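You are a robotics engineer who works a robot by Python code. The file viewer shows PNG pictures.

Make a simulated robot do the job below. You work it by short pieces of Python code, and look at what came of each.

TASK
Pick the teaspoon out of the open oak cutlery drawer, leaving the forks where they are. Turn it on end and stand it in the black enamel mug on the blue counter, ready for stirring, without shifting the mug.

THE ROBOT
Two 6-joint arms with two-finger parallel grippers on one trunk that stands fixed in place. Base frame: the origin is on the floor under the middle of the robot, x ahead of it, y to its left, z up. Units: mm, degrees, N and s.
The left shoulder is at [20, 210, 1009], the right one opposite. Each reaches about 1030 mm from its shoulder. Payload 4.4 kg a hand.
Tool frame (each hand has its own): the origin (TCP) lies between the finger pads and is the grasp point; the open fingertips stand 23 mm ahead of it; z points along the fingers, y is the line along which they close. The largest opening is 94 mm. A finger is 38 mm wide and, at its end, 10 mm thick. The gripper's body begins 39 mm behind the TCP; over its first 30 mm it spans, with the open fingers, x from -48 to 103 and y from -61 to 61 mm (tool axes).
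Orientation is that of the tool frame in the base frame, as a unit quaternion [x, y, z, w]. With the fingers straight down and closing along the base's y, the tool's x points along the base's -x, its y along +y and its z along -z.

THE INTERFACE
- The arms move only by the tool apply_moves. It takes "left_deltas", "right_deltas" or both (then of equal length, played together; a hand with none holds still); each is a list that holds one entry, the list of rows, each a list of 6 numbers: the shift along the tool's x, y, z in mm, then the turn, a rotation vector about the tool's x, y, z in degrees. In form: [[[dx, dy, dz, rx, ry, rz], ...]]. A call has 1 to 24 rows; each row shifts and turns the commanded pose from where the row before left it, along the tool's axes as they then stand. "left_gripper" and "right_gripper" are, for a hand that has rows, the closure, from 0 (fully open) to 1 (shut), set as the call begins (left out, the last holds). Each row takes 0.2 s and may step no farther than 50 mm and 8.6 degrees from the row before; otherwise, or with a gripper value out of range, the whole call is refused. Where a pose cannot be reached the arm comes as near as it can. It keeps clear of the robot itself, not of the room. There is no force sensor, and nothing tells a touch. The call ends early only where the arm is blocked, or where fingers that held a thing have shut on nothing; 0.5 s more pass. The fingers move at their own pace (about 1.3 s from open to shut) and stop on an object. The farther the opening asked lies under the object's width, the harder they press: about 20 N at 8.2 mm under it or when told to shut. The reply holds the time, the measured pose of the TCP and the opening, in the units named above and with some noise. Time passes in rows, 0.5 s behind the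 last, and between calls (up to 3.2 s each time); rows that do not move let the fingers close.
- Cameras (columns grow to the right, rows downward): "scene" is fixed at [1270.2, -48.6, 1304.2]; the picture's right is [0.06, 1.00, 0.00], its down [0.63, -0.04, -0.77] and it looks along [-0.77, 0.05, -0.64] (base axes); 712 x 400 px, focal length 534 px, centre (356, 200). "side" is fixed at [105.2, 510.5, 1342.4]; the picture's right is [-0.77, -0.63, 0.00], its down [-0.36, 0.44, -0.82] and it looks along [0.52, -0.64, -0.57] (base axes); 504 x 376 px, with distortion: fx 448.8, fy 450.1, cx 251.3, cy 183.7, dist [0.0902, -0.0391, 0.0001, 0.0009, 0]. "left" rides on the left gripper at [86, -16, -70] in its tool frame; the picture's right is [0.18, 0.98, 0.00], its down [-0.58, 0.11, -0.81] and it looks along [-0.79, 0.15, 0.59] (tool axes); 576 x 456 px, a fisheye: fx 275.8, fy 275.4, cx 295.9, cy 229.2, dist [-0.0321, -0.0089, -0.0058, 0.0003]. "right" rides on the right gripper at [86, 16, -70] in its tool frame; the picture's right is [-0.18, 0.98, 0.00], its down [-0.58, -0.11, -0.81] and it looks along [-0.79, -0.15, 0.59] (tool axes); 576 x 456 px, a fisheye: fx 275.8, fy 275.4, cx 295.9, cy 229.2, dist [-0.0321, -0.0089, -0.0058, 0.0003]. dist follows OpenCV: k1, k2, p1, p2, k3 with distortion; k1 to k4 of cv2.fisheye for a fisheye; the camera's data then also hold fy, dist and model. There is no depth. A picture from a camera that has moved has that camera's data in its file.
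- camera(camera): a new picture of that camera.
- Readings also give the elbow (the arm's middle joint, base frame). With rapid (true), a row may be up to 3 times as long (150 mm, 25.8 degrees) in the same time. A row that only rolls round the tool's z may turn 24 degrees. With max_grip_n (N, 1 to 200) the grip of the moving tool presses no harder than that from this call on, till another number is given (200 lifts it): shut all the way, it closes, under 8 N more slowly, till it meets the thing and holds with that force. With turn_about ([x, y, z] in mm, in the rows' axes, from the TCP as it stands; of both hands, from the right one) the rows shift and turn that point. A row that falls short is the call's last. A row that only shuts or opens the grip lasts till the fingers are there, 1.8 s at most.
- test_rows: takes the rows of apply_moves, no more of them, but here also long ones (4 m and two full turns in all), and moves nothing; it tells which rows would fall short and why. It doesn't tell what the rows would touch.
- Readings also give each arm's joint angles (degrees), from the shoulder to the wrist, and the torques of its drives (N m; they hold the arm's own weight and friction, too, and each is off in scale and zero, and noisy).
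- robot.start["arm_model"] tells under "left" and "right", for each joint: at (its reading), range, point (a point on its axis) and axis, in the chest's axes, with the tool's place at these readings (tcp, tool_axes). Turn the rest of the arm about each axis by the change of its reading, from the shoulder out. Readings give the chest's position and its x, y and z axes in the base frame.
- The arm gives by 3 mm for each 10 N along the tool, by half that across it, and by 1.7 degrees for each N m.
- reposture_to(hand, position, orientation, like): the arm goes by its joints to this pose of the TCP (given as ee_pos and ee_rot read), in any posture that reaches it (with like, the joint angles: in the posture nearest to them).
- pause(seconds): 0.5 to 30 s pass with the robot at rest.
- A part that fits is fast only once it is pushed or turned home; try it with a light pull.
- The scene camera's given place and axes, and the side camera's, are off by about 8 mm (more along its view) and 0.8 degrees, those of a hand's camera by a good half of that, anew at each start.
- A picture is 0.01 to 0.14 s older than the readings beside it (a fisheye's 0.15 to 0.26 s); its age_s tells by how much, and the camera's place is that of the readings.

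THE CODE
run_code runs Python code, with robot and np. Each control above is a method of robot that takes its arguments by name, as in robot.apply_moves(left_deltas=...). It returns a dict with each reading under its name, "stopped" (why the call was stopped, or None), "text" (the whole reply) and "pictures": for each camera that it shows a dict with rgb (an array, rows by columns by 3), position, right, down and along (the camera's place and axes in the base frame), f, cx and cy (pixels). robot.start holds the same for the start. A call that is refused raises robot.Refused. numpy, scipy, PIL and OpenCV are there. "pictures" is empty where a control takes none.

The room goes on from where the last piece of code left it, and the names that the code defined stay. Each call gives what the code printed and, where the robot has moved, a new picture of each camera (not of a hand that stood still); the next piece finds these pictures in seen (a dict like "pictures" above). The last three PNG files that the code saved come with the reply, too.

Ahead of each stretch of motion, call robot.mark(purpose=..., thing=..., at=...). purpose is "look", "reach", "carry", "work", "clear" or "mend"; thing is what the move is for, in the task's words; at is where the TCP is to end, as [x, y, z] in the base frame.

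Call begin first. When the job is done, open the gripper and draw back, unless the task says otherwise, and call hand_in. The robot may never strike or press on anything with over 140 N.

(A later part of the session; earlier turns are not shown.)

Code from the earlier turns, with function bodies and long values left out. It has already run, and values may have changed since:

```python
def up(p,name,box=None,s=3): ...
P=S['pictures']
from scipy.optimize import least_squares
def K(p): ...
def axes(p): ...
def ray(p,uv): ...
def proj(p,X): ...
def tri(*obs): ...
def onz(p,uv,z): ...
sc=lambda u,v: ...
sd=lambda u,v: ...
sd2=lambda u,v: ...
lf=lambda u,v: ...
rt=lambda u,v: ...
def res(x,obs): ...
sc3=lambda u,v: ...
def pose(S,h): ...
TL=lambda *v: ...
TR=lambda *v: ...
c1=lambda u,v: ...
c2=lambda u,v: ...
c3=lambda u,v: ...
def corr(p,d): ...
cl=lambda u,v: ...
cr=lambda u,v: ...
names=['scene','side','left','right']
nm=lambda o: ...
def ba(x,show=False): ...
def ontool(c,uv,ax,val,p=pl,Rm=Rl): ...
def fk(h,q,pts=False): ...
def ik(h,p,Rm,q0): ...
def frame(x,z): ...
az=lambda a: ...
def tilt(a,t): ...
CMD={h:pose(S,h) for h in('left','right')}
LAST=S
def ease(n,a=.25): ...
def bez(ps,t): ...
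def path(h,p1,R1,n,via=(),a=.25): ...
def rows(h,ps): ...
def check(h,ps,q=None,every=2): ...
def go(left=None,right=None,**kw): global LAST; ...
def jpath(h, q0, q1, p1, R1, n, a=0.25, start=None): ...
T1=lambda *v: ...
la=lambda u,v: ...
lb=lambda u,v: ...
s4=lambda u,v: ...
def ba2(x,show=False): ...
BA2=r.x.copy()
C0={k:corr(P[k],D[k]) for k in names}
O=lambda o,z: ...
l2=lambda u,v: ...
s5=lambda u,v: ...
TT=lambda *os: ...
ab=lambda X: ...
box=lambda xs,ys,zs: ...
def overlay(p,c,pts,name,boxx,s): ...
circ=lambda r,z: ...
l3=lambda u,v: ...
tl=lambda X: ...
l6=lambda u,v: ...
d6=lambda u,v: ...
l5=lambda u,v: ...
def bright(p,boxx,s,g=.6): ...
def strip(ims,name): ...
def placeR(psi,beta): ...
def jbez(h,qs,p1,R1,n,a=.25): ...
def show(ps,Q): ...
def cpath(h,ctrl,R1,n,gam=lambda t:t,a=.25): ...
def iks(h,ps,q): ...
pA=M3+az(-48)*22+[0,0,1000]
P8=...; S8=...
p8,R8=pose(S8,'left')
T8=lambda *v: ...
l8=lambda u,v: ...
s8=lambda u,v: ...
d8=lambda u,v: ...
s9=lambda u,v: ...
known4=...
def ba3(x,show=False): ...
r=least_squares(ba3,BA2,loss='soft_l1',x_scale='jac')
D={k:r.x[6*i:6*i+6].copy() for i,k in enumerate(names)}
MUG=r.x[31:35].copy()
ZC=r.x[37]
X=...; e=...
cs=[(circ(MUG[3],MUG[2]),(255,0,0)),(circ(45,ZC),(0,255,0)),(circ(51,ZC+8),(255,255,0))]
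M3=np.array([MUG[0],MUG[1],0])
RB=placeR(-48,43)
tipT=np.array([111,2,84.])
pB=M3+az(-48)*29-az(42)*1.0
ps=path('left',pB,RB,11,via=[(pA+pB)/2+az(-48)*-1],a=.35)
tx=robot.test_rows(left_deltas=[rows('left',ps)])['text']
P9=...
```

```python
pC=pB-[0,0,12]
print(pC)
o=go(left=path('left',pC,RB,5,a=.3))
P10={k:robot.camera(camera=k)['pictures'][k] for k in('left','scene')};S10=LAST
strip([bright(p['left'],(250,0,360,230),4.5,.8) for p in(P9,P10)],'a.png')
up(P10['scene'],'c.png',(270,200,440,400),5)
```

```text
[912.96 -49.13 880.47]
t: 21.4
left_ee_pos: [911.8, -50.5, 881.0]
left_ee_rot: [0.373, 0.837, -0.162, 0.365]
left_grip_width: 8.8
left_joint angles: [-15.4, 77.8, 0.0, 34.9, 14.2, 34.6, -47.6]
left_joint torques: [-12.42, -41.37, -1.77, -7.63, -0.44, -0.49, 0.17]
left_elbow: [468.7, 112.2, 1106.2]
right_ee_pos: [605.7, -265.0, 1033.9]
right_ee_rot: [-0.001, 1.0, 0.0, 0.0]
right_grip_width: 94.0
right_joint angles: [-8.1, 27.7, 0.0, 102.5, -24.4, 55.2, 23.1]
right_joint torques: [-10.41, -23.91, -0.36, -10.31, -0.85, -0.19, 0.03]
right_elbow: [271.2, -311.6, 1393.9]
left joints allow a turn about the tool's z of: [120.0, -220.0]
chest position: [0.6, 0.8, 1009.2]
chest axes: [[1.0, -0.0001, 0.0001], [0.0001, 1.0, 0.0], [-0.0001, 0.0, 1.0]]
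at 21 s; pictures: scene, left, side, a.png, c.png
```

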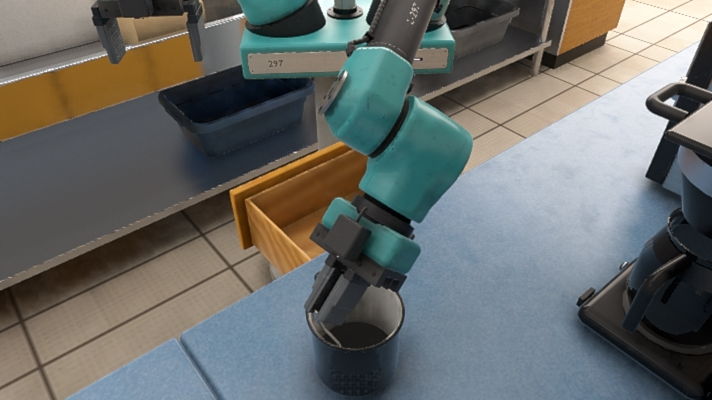

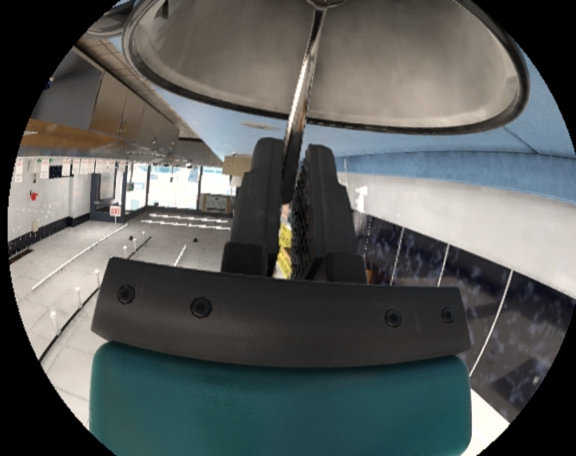

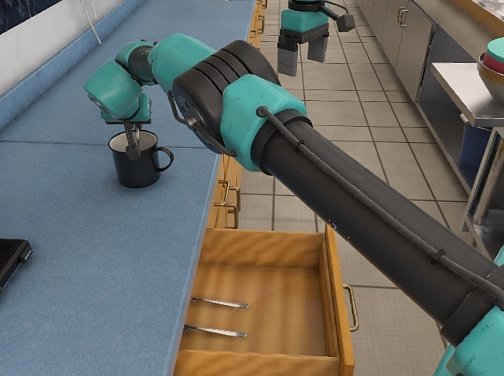

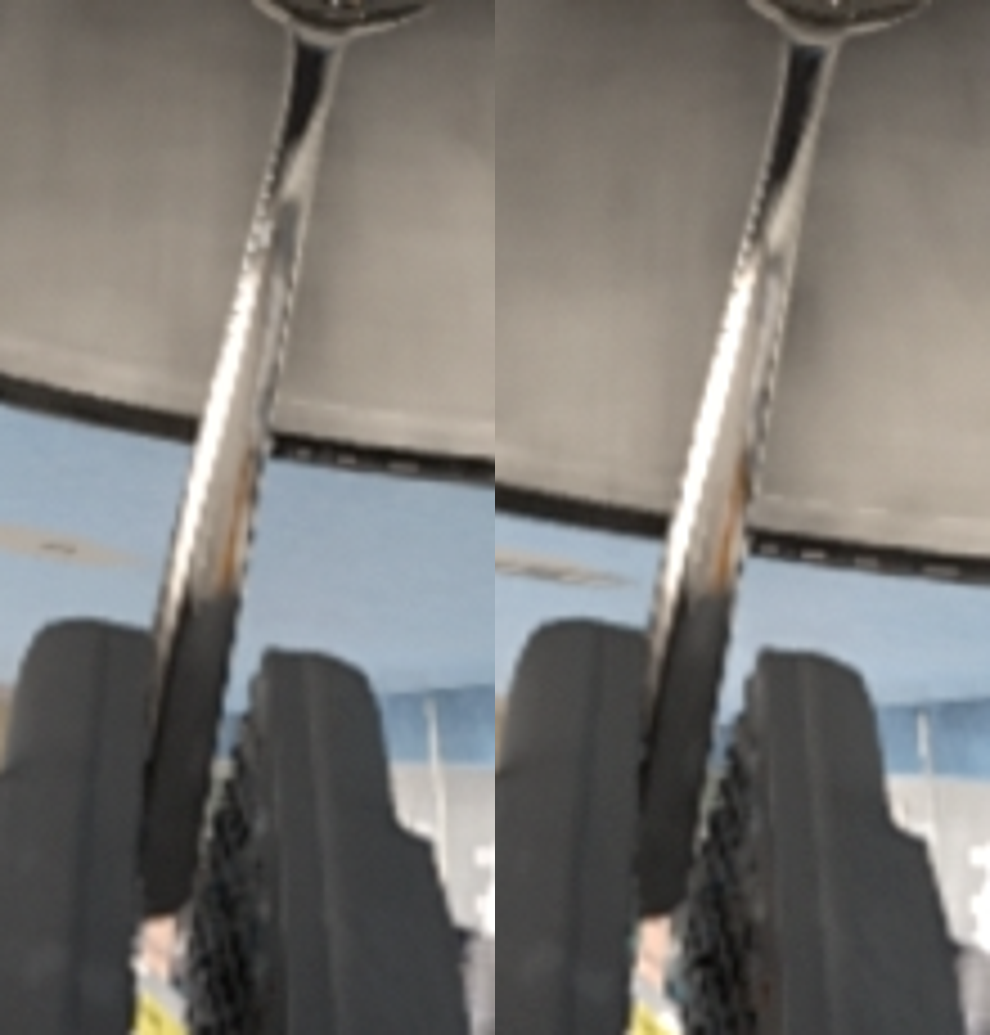

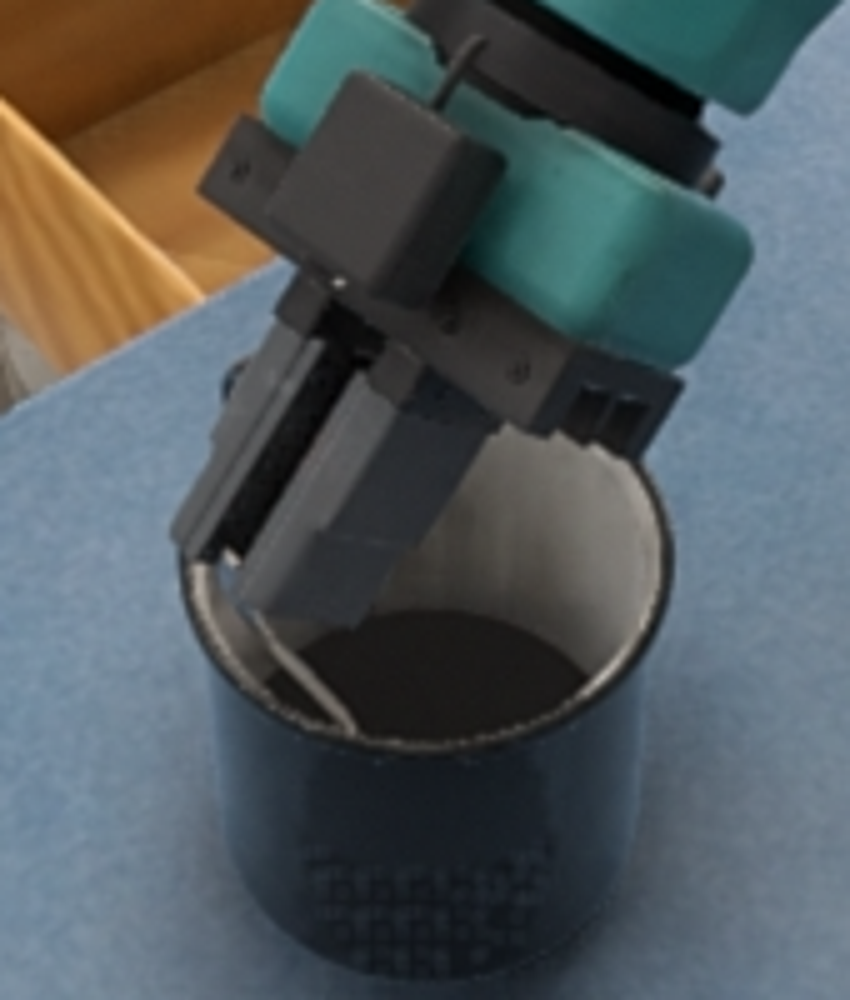

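```python
pD=pC-az(-48)*85+[0,0,120]
robot.mark(purpose='clear',thing='teaspoon',at=pD.tolist())
o=go(left=[CMD['left']]*2,left_gripper=0.65)
P11={k:robot.camera(camera=k)['pictures'][k] for k in('left','scene')}
up(P11['scene'],'c.png',(270,200,440,400),5)
```

```text
t: 22.3
left_ee_pos: [911.6, -50.0, 879.6]
left_ee_rot: [0.373, 0.837, -0.163, 0.365]
left_grip_width: 32.7
left_joint angles: [-15.4, 77.9, 0.0, 34.9, 14.2, 34.5, -47.7]
left_joint torques: [-13.87, -44.34, -1.71, -9.82, -0.44, -0.96, 0.17]
left_elbow: [469.5, 111.7, 1106.7]
right_ee_pos: [605.8, -264.9, 1033.9]
right_ee_rot: [-0.001, 1.0, 0.0, 0.0]
right_grip_width: 94.0
right_joint angles: [-8.1, 27.7, 0.0, 102.5, -24.4, 55.2, 23.1]
right_joint torques: [-10.42, -24.22, -0.33, -10.32, -0.96, -0.12, 0.05]
right_elbow: [271.2, -311.6, 1393.9]
left joints allow a turn about the tool's z of: [120.0, -220.0]
chest position: [0.7, 0.8, 1009.2]
chest axes: [[1.0, 0.0, 0.0], [0.0, 1.0, 0.0], [0.0, 0.0, 1.0]]
at 22 s; pictures: scene, left, side, c.png
```

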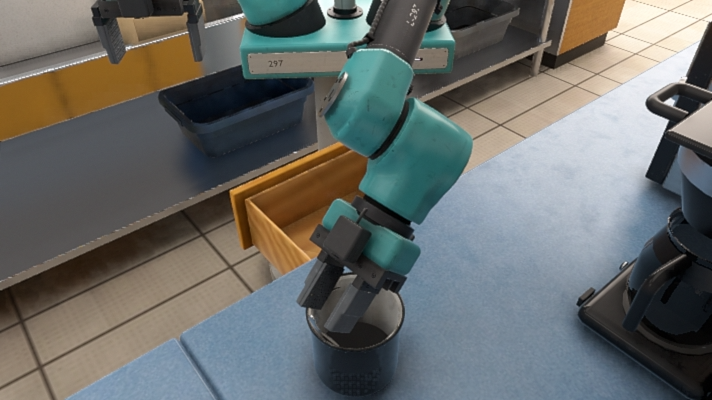

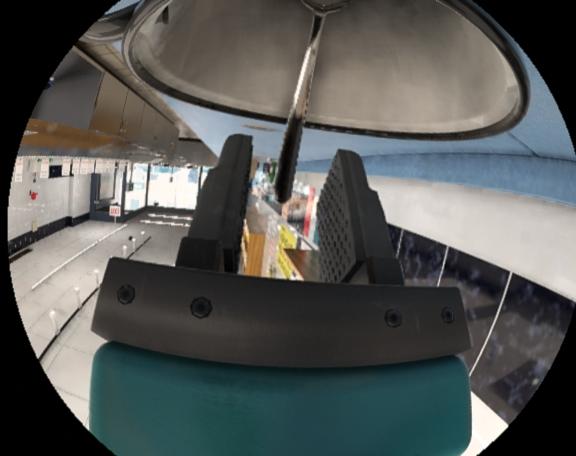

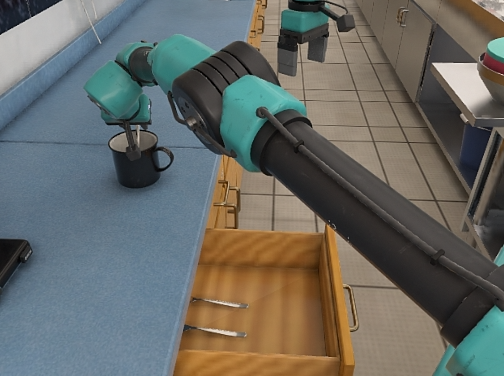

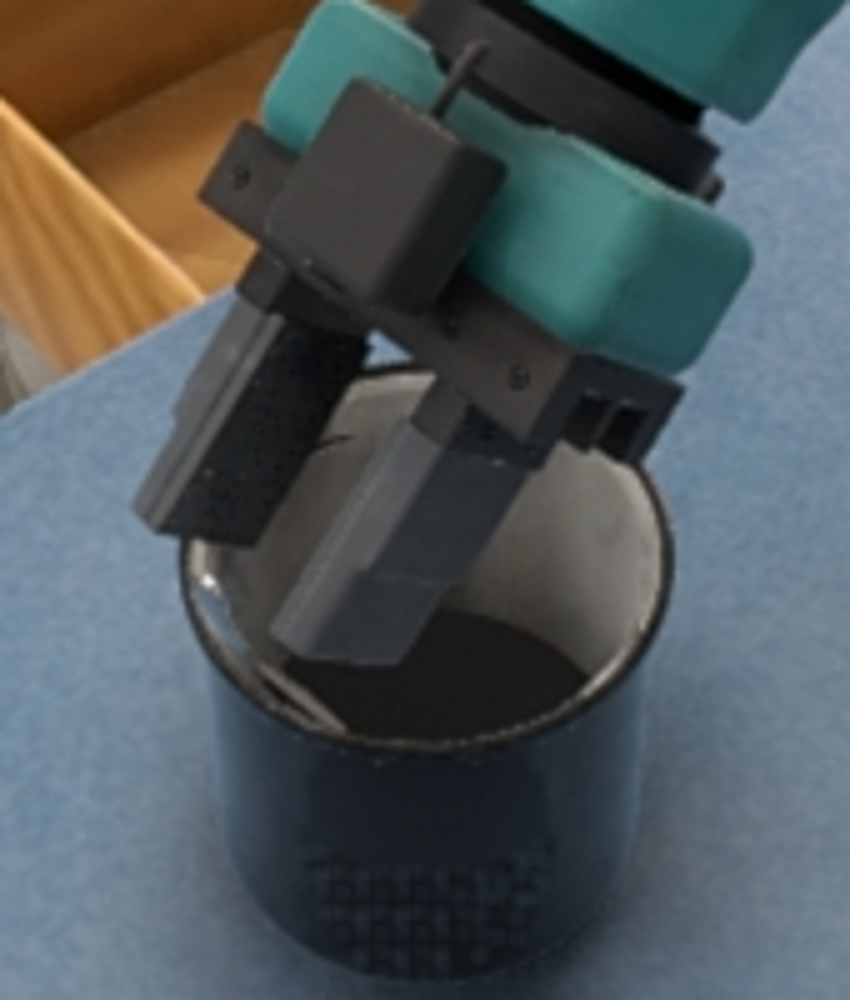

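```python
pD=np.array([825,5,1005.])
ps=path('left',pD,RB,8,via=[pC-az(-48)*45+[0,0,60]],a=.35)
tx=robot.test_rows(left_deltas=[rows('left',ps)])['text'];print(tx)
if 'every row is in reach' in tx:
    robot.mark(purpose='clear',thing='teaspoon',at=pD.tolist())
    o=go(left=ps,left_gripper=0.0)
    P12={k:robot.camera(camera=k)['pictures'][k] for k in names}
    strip([bright(p['scene'],(285,250,425,400),4.5,1) for p in(P,P12)],'a.png')
    strip([bright(p['side'],(95,100,185,200),6,1) for p in(P,P12)],'b.png')
    strip([bright(p['right'],(380,0,540,100),4,1) for p in(P,P12)],'c.png')
```

```text
every row is in reach
t: 24.3
left_ee_pos: [823.6, 3.5, 1003.9]
left_ee_rot: [0.373, 0.837, -0.163, 0.366]
left_grip_width: 94.2
left_joint angles: [-16.6, 53.5, 0.0, 67.6, 16.8, 26.2, -50.0]
left_joint torques: [-12.31, -37.28, -1.53, -9.47, -0.46, -0.88, 0.22]
left_elbow: [404.1, 186.1, 1276.5]
right_ee_pos: [605.7, -265.0, 1033.9]
right_ee_rot: [-0.001, 1.0, 0.0, 0.0]
right_grip_width: 94.0
right_joint angles: [-8.1, 27.7, 0.0, 102.5, -24.4, 55.2, 23.1]
right_joint torques: [-10.38, -24.51, -0.26, -10.08, -0.98, -0.2, 0.08]
right_elbow: [271.2, -311.6, 1393.9]
left joints allow a turn about the tool's z of: [120.0, -220.0]
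chest position: [0.7, 0.8, 1009.2]
chest axes: [[1.0, 0.0, 0.0], [0.0, 1.0, 0.0], [0.0, 0.0, 1.0]]
at 24 s; pictures: scene, left, side, a.png, b.png, c.png
```

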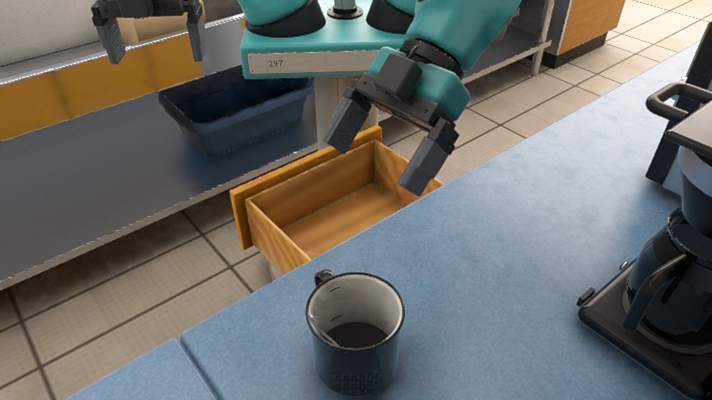

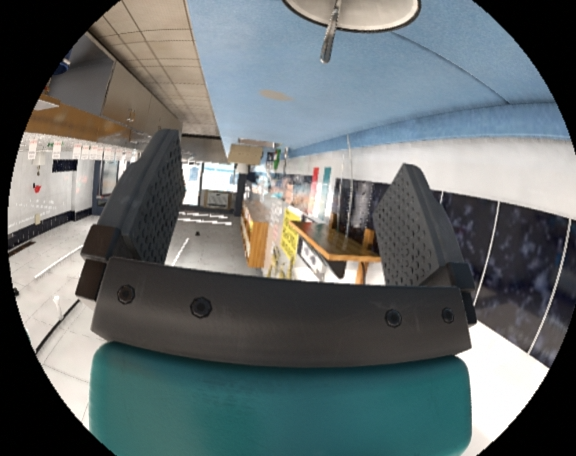

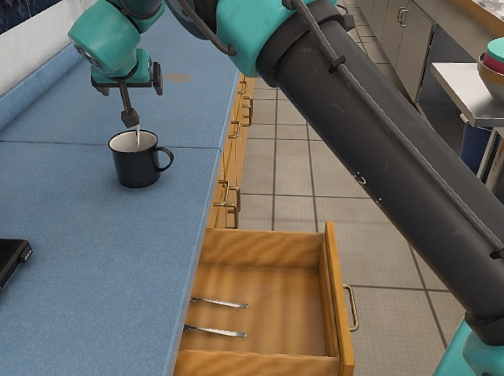

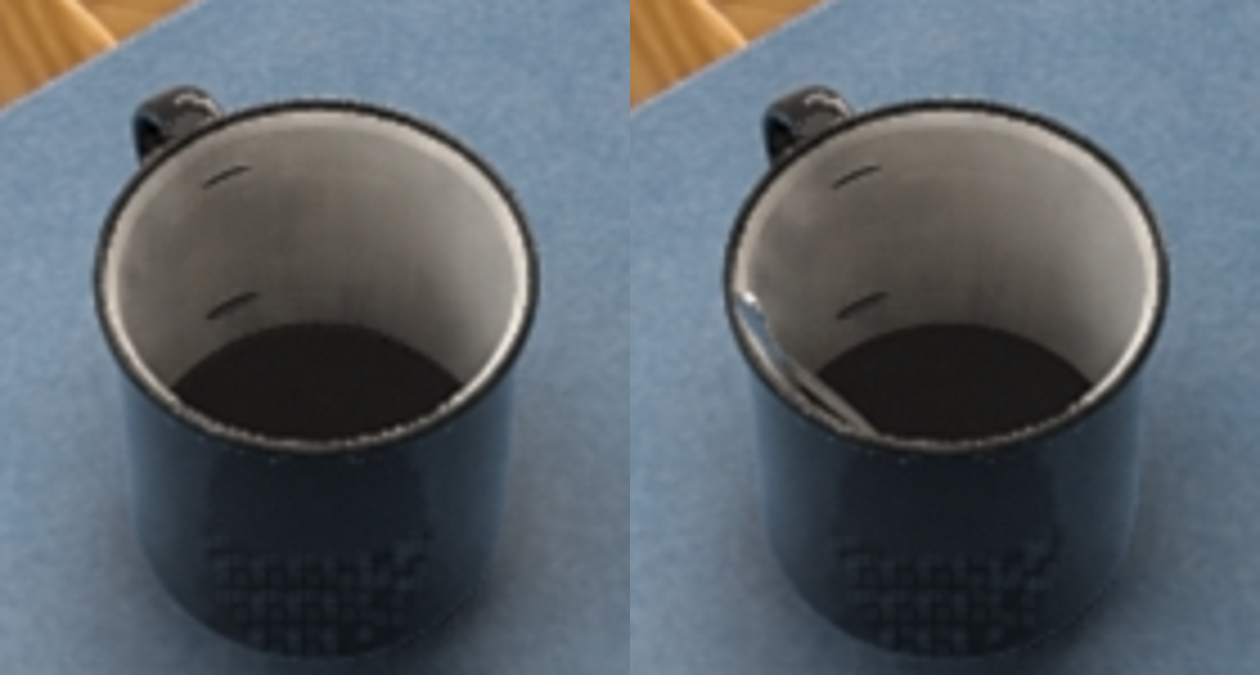

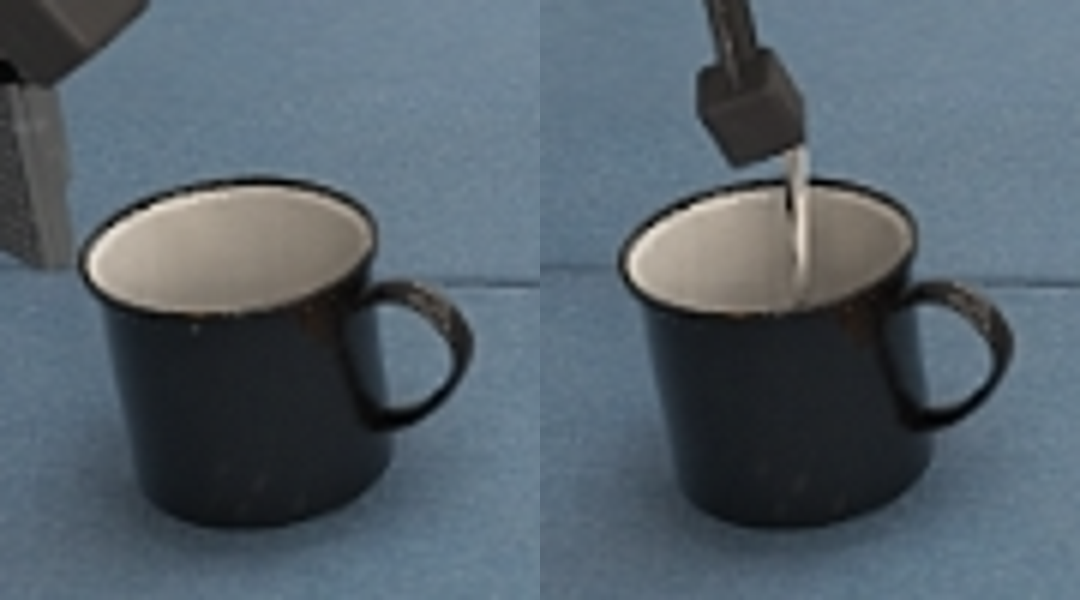

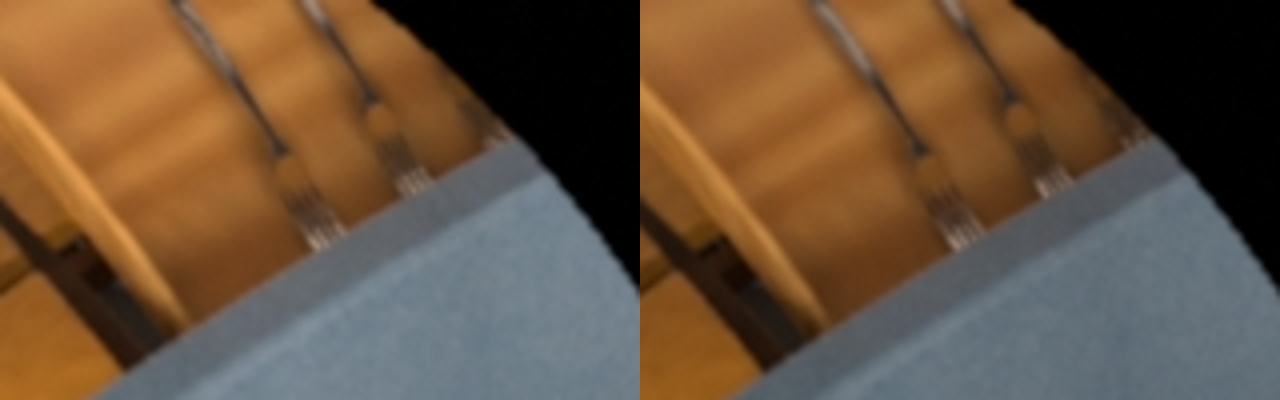

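```python
robot.pause(seconds=2)
P13={k:robot.camera(camera=k)['pictures'][k] for k in('left','scene')}
strip([bright(p['left'],(290,0,370,80),7,1) for p in(P12,P13)],'a.png')
C0['L13']=corr(P13['left'],D['left'])
X,e=TT(('L13',(324,63)),('scene',(311.4,315)))
b=pC+RB.apply(tipT);v=X-b
print(X,e,'lean',np.degrees(np.arccos(v[2]/np.linalg.norm(v))).round(1),'length',np.linalg.norm(v).round(1))
```

```text
[933.3 -73.  879.2] [0.0, 0.0] lean 18.4 length 144.6
at 26 s; pictures: scene, side, a.png
```

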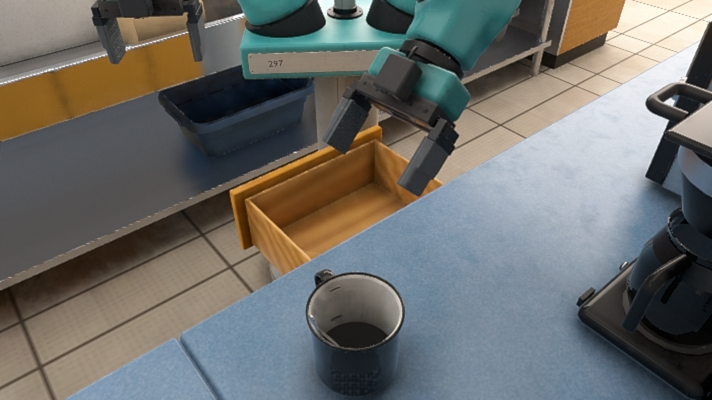

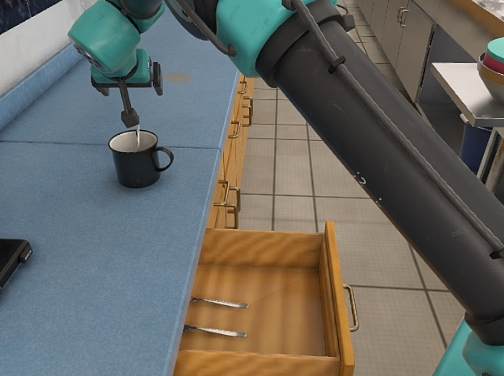

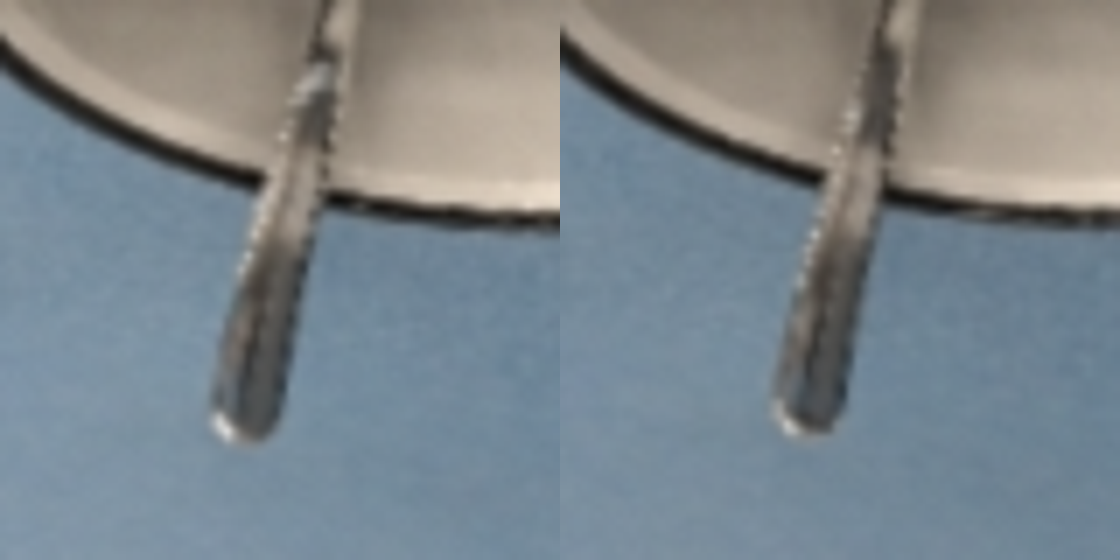

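Request:
hand_in()

```text
Handed in.
```

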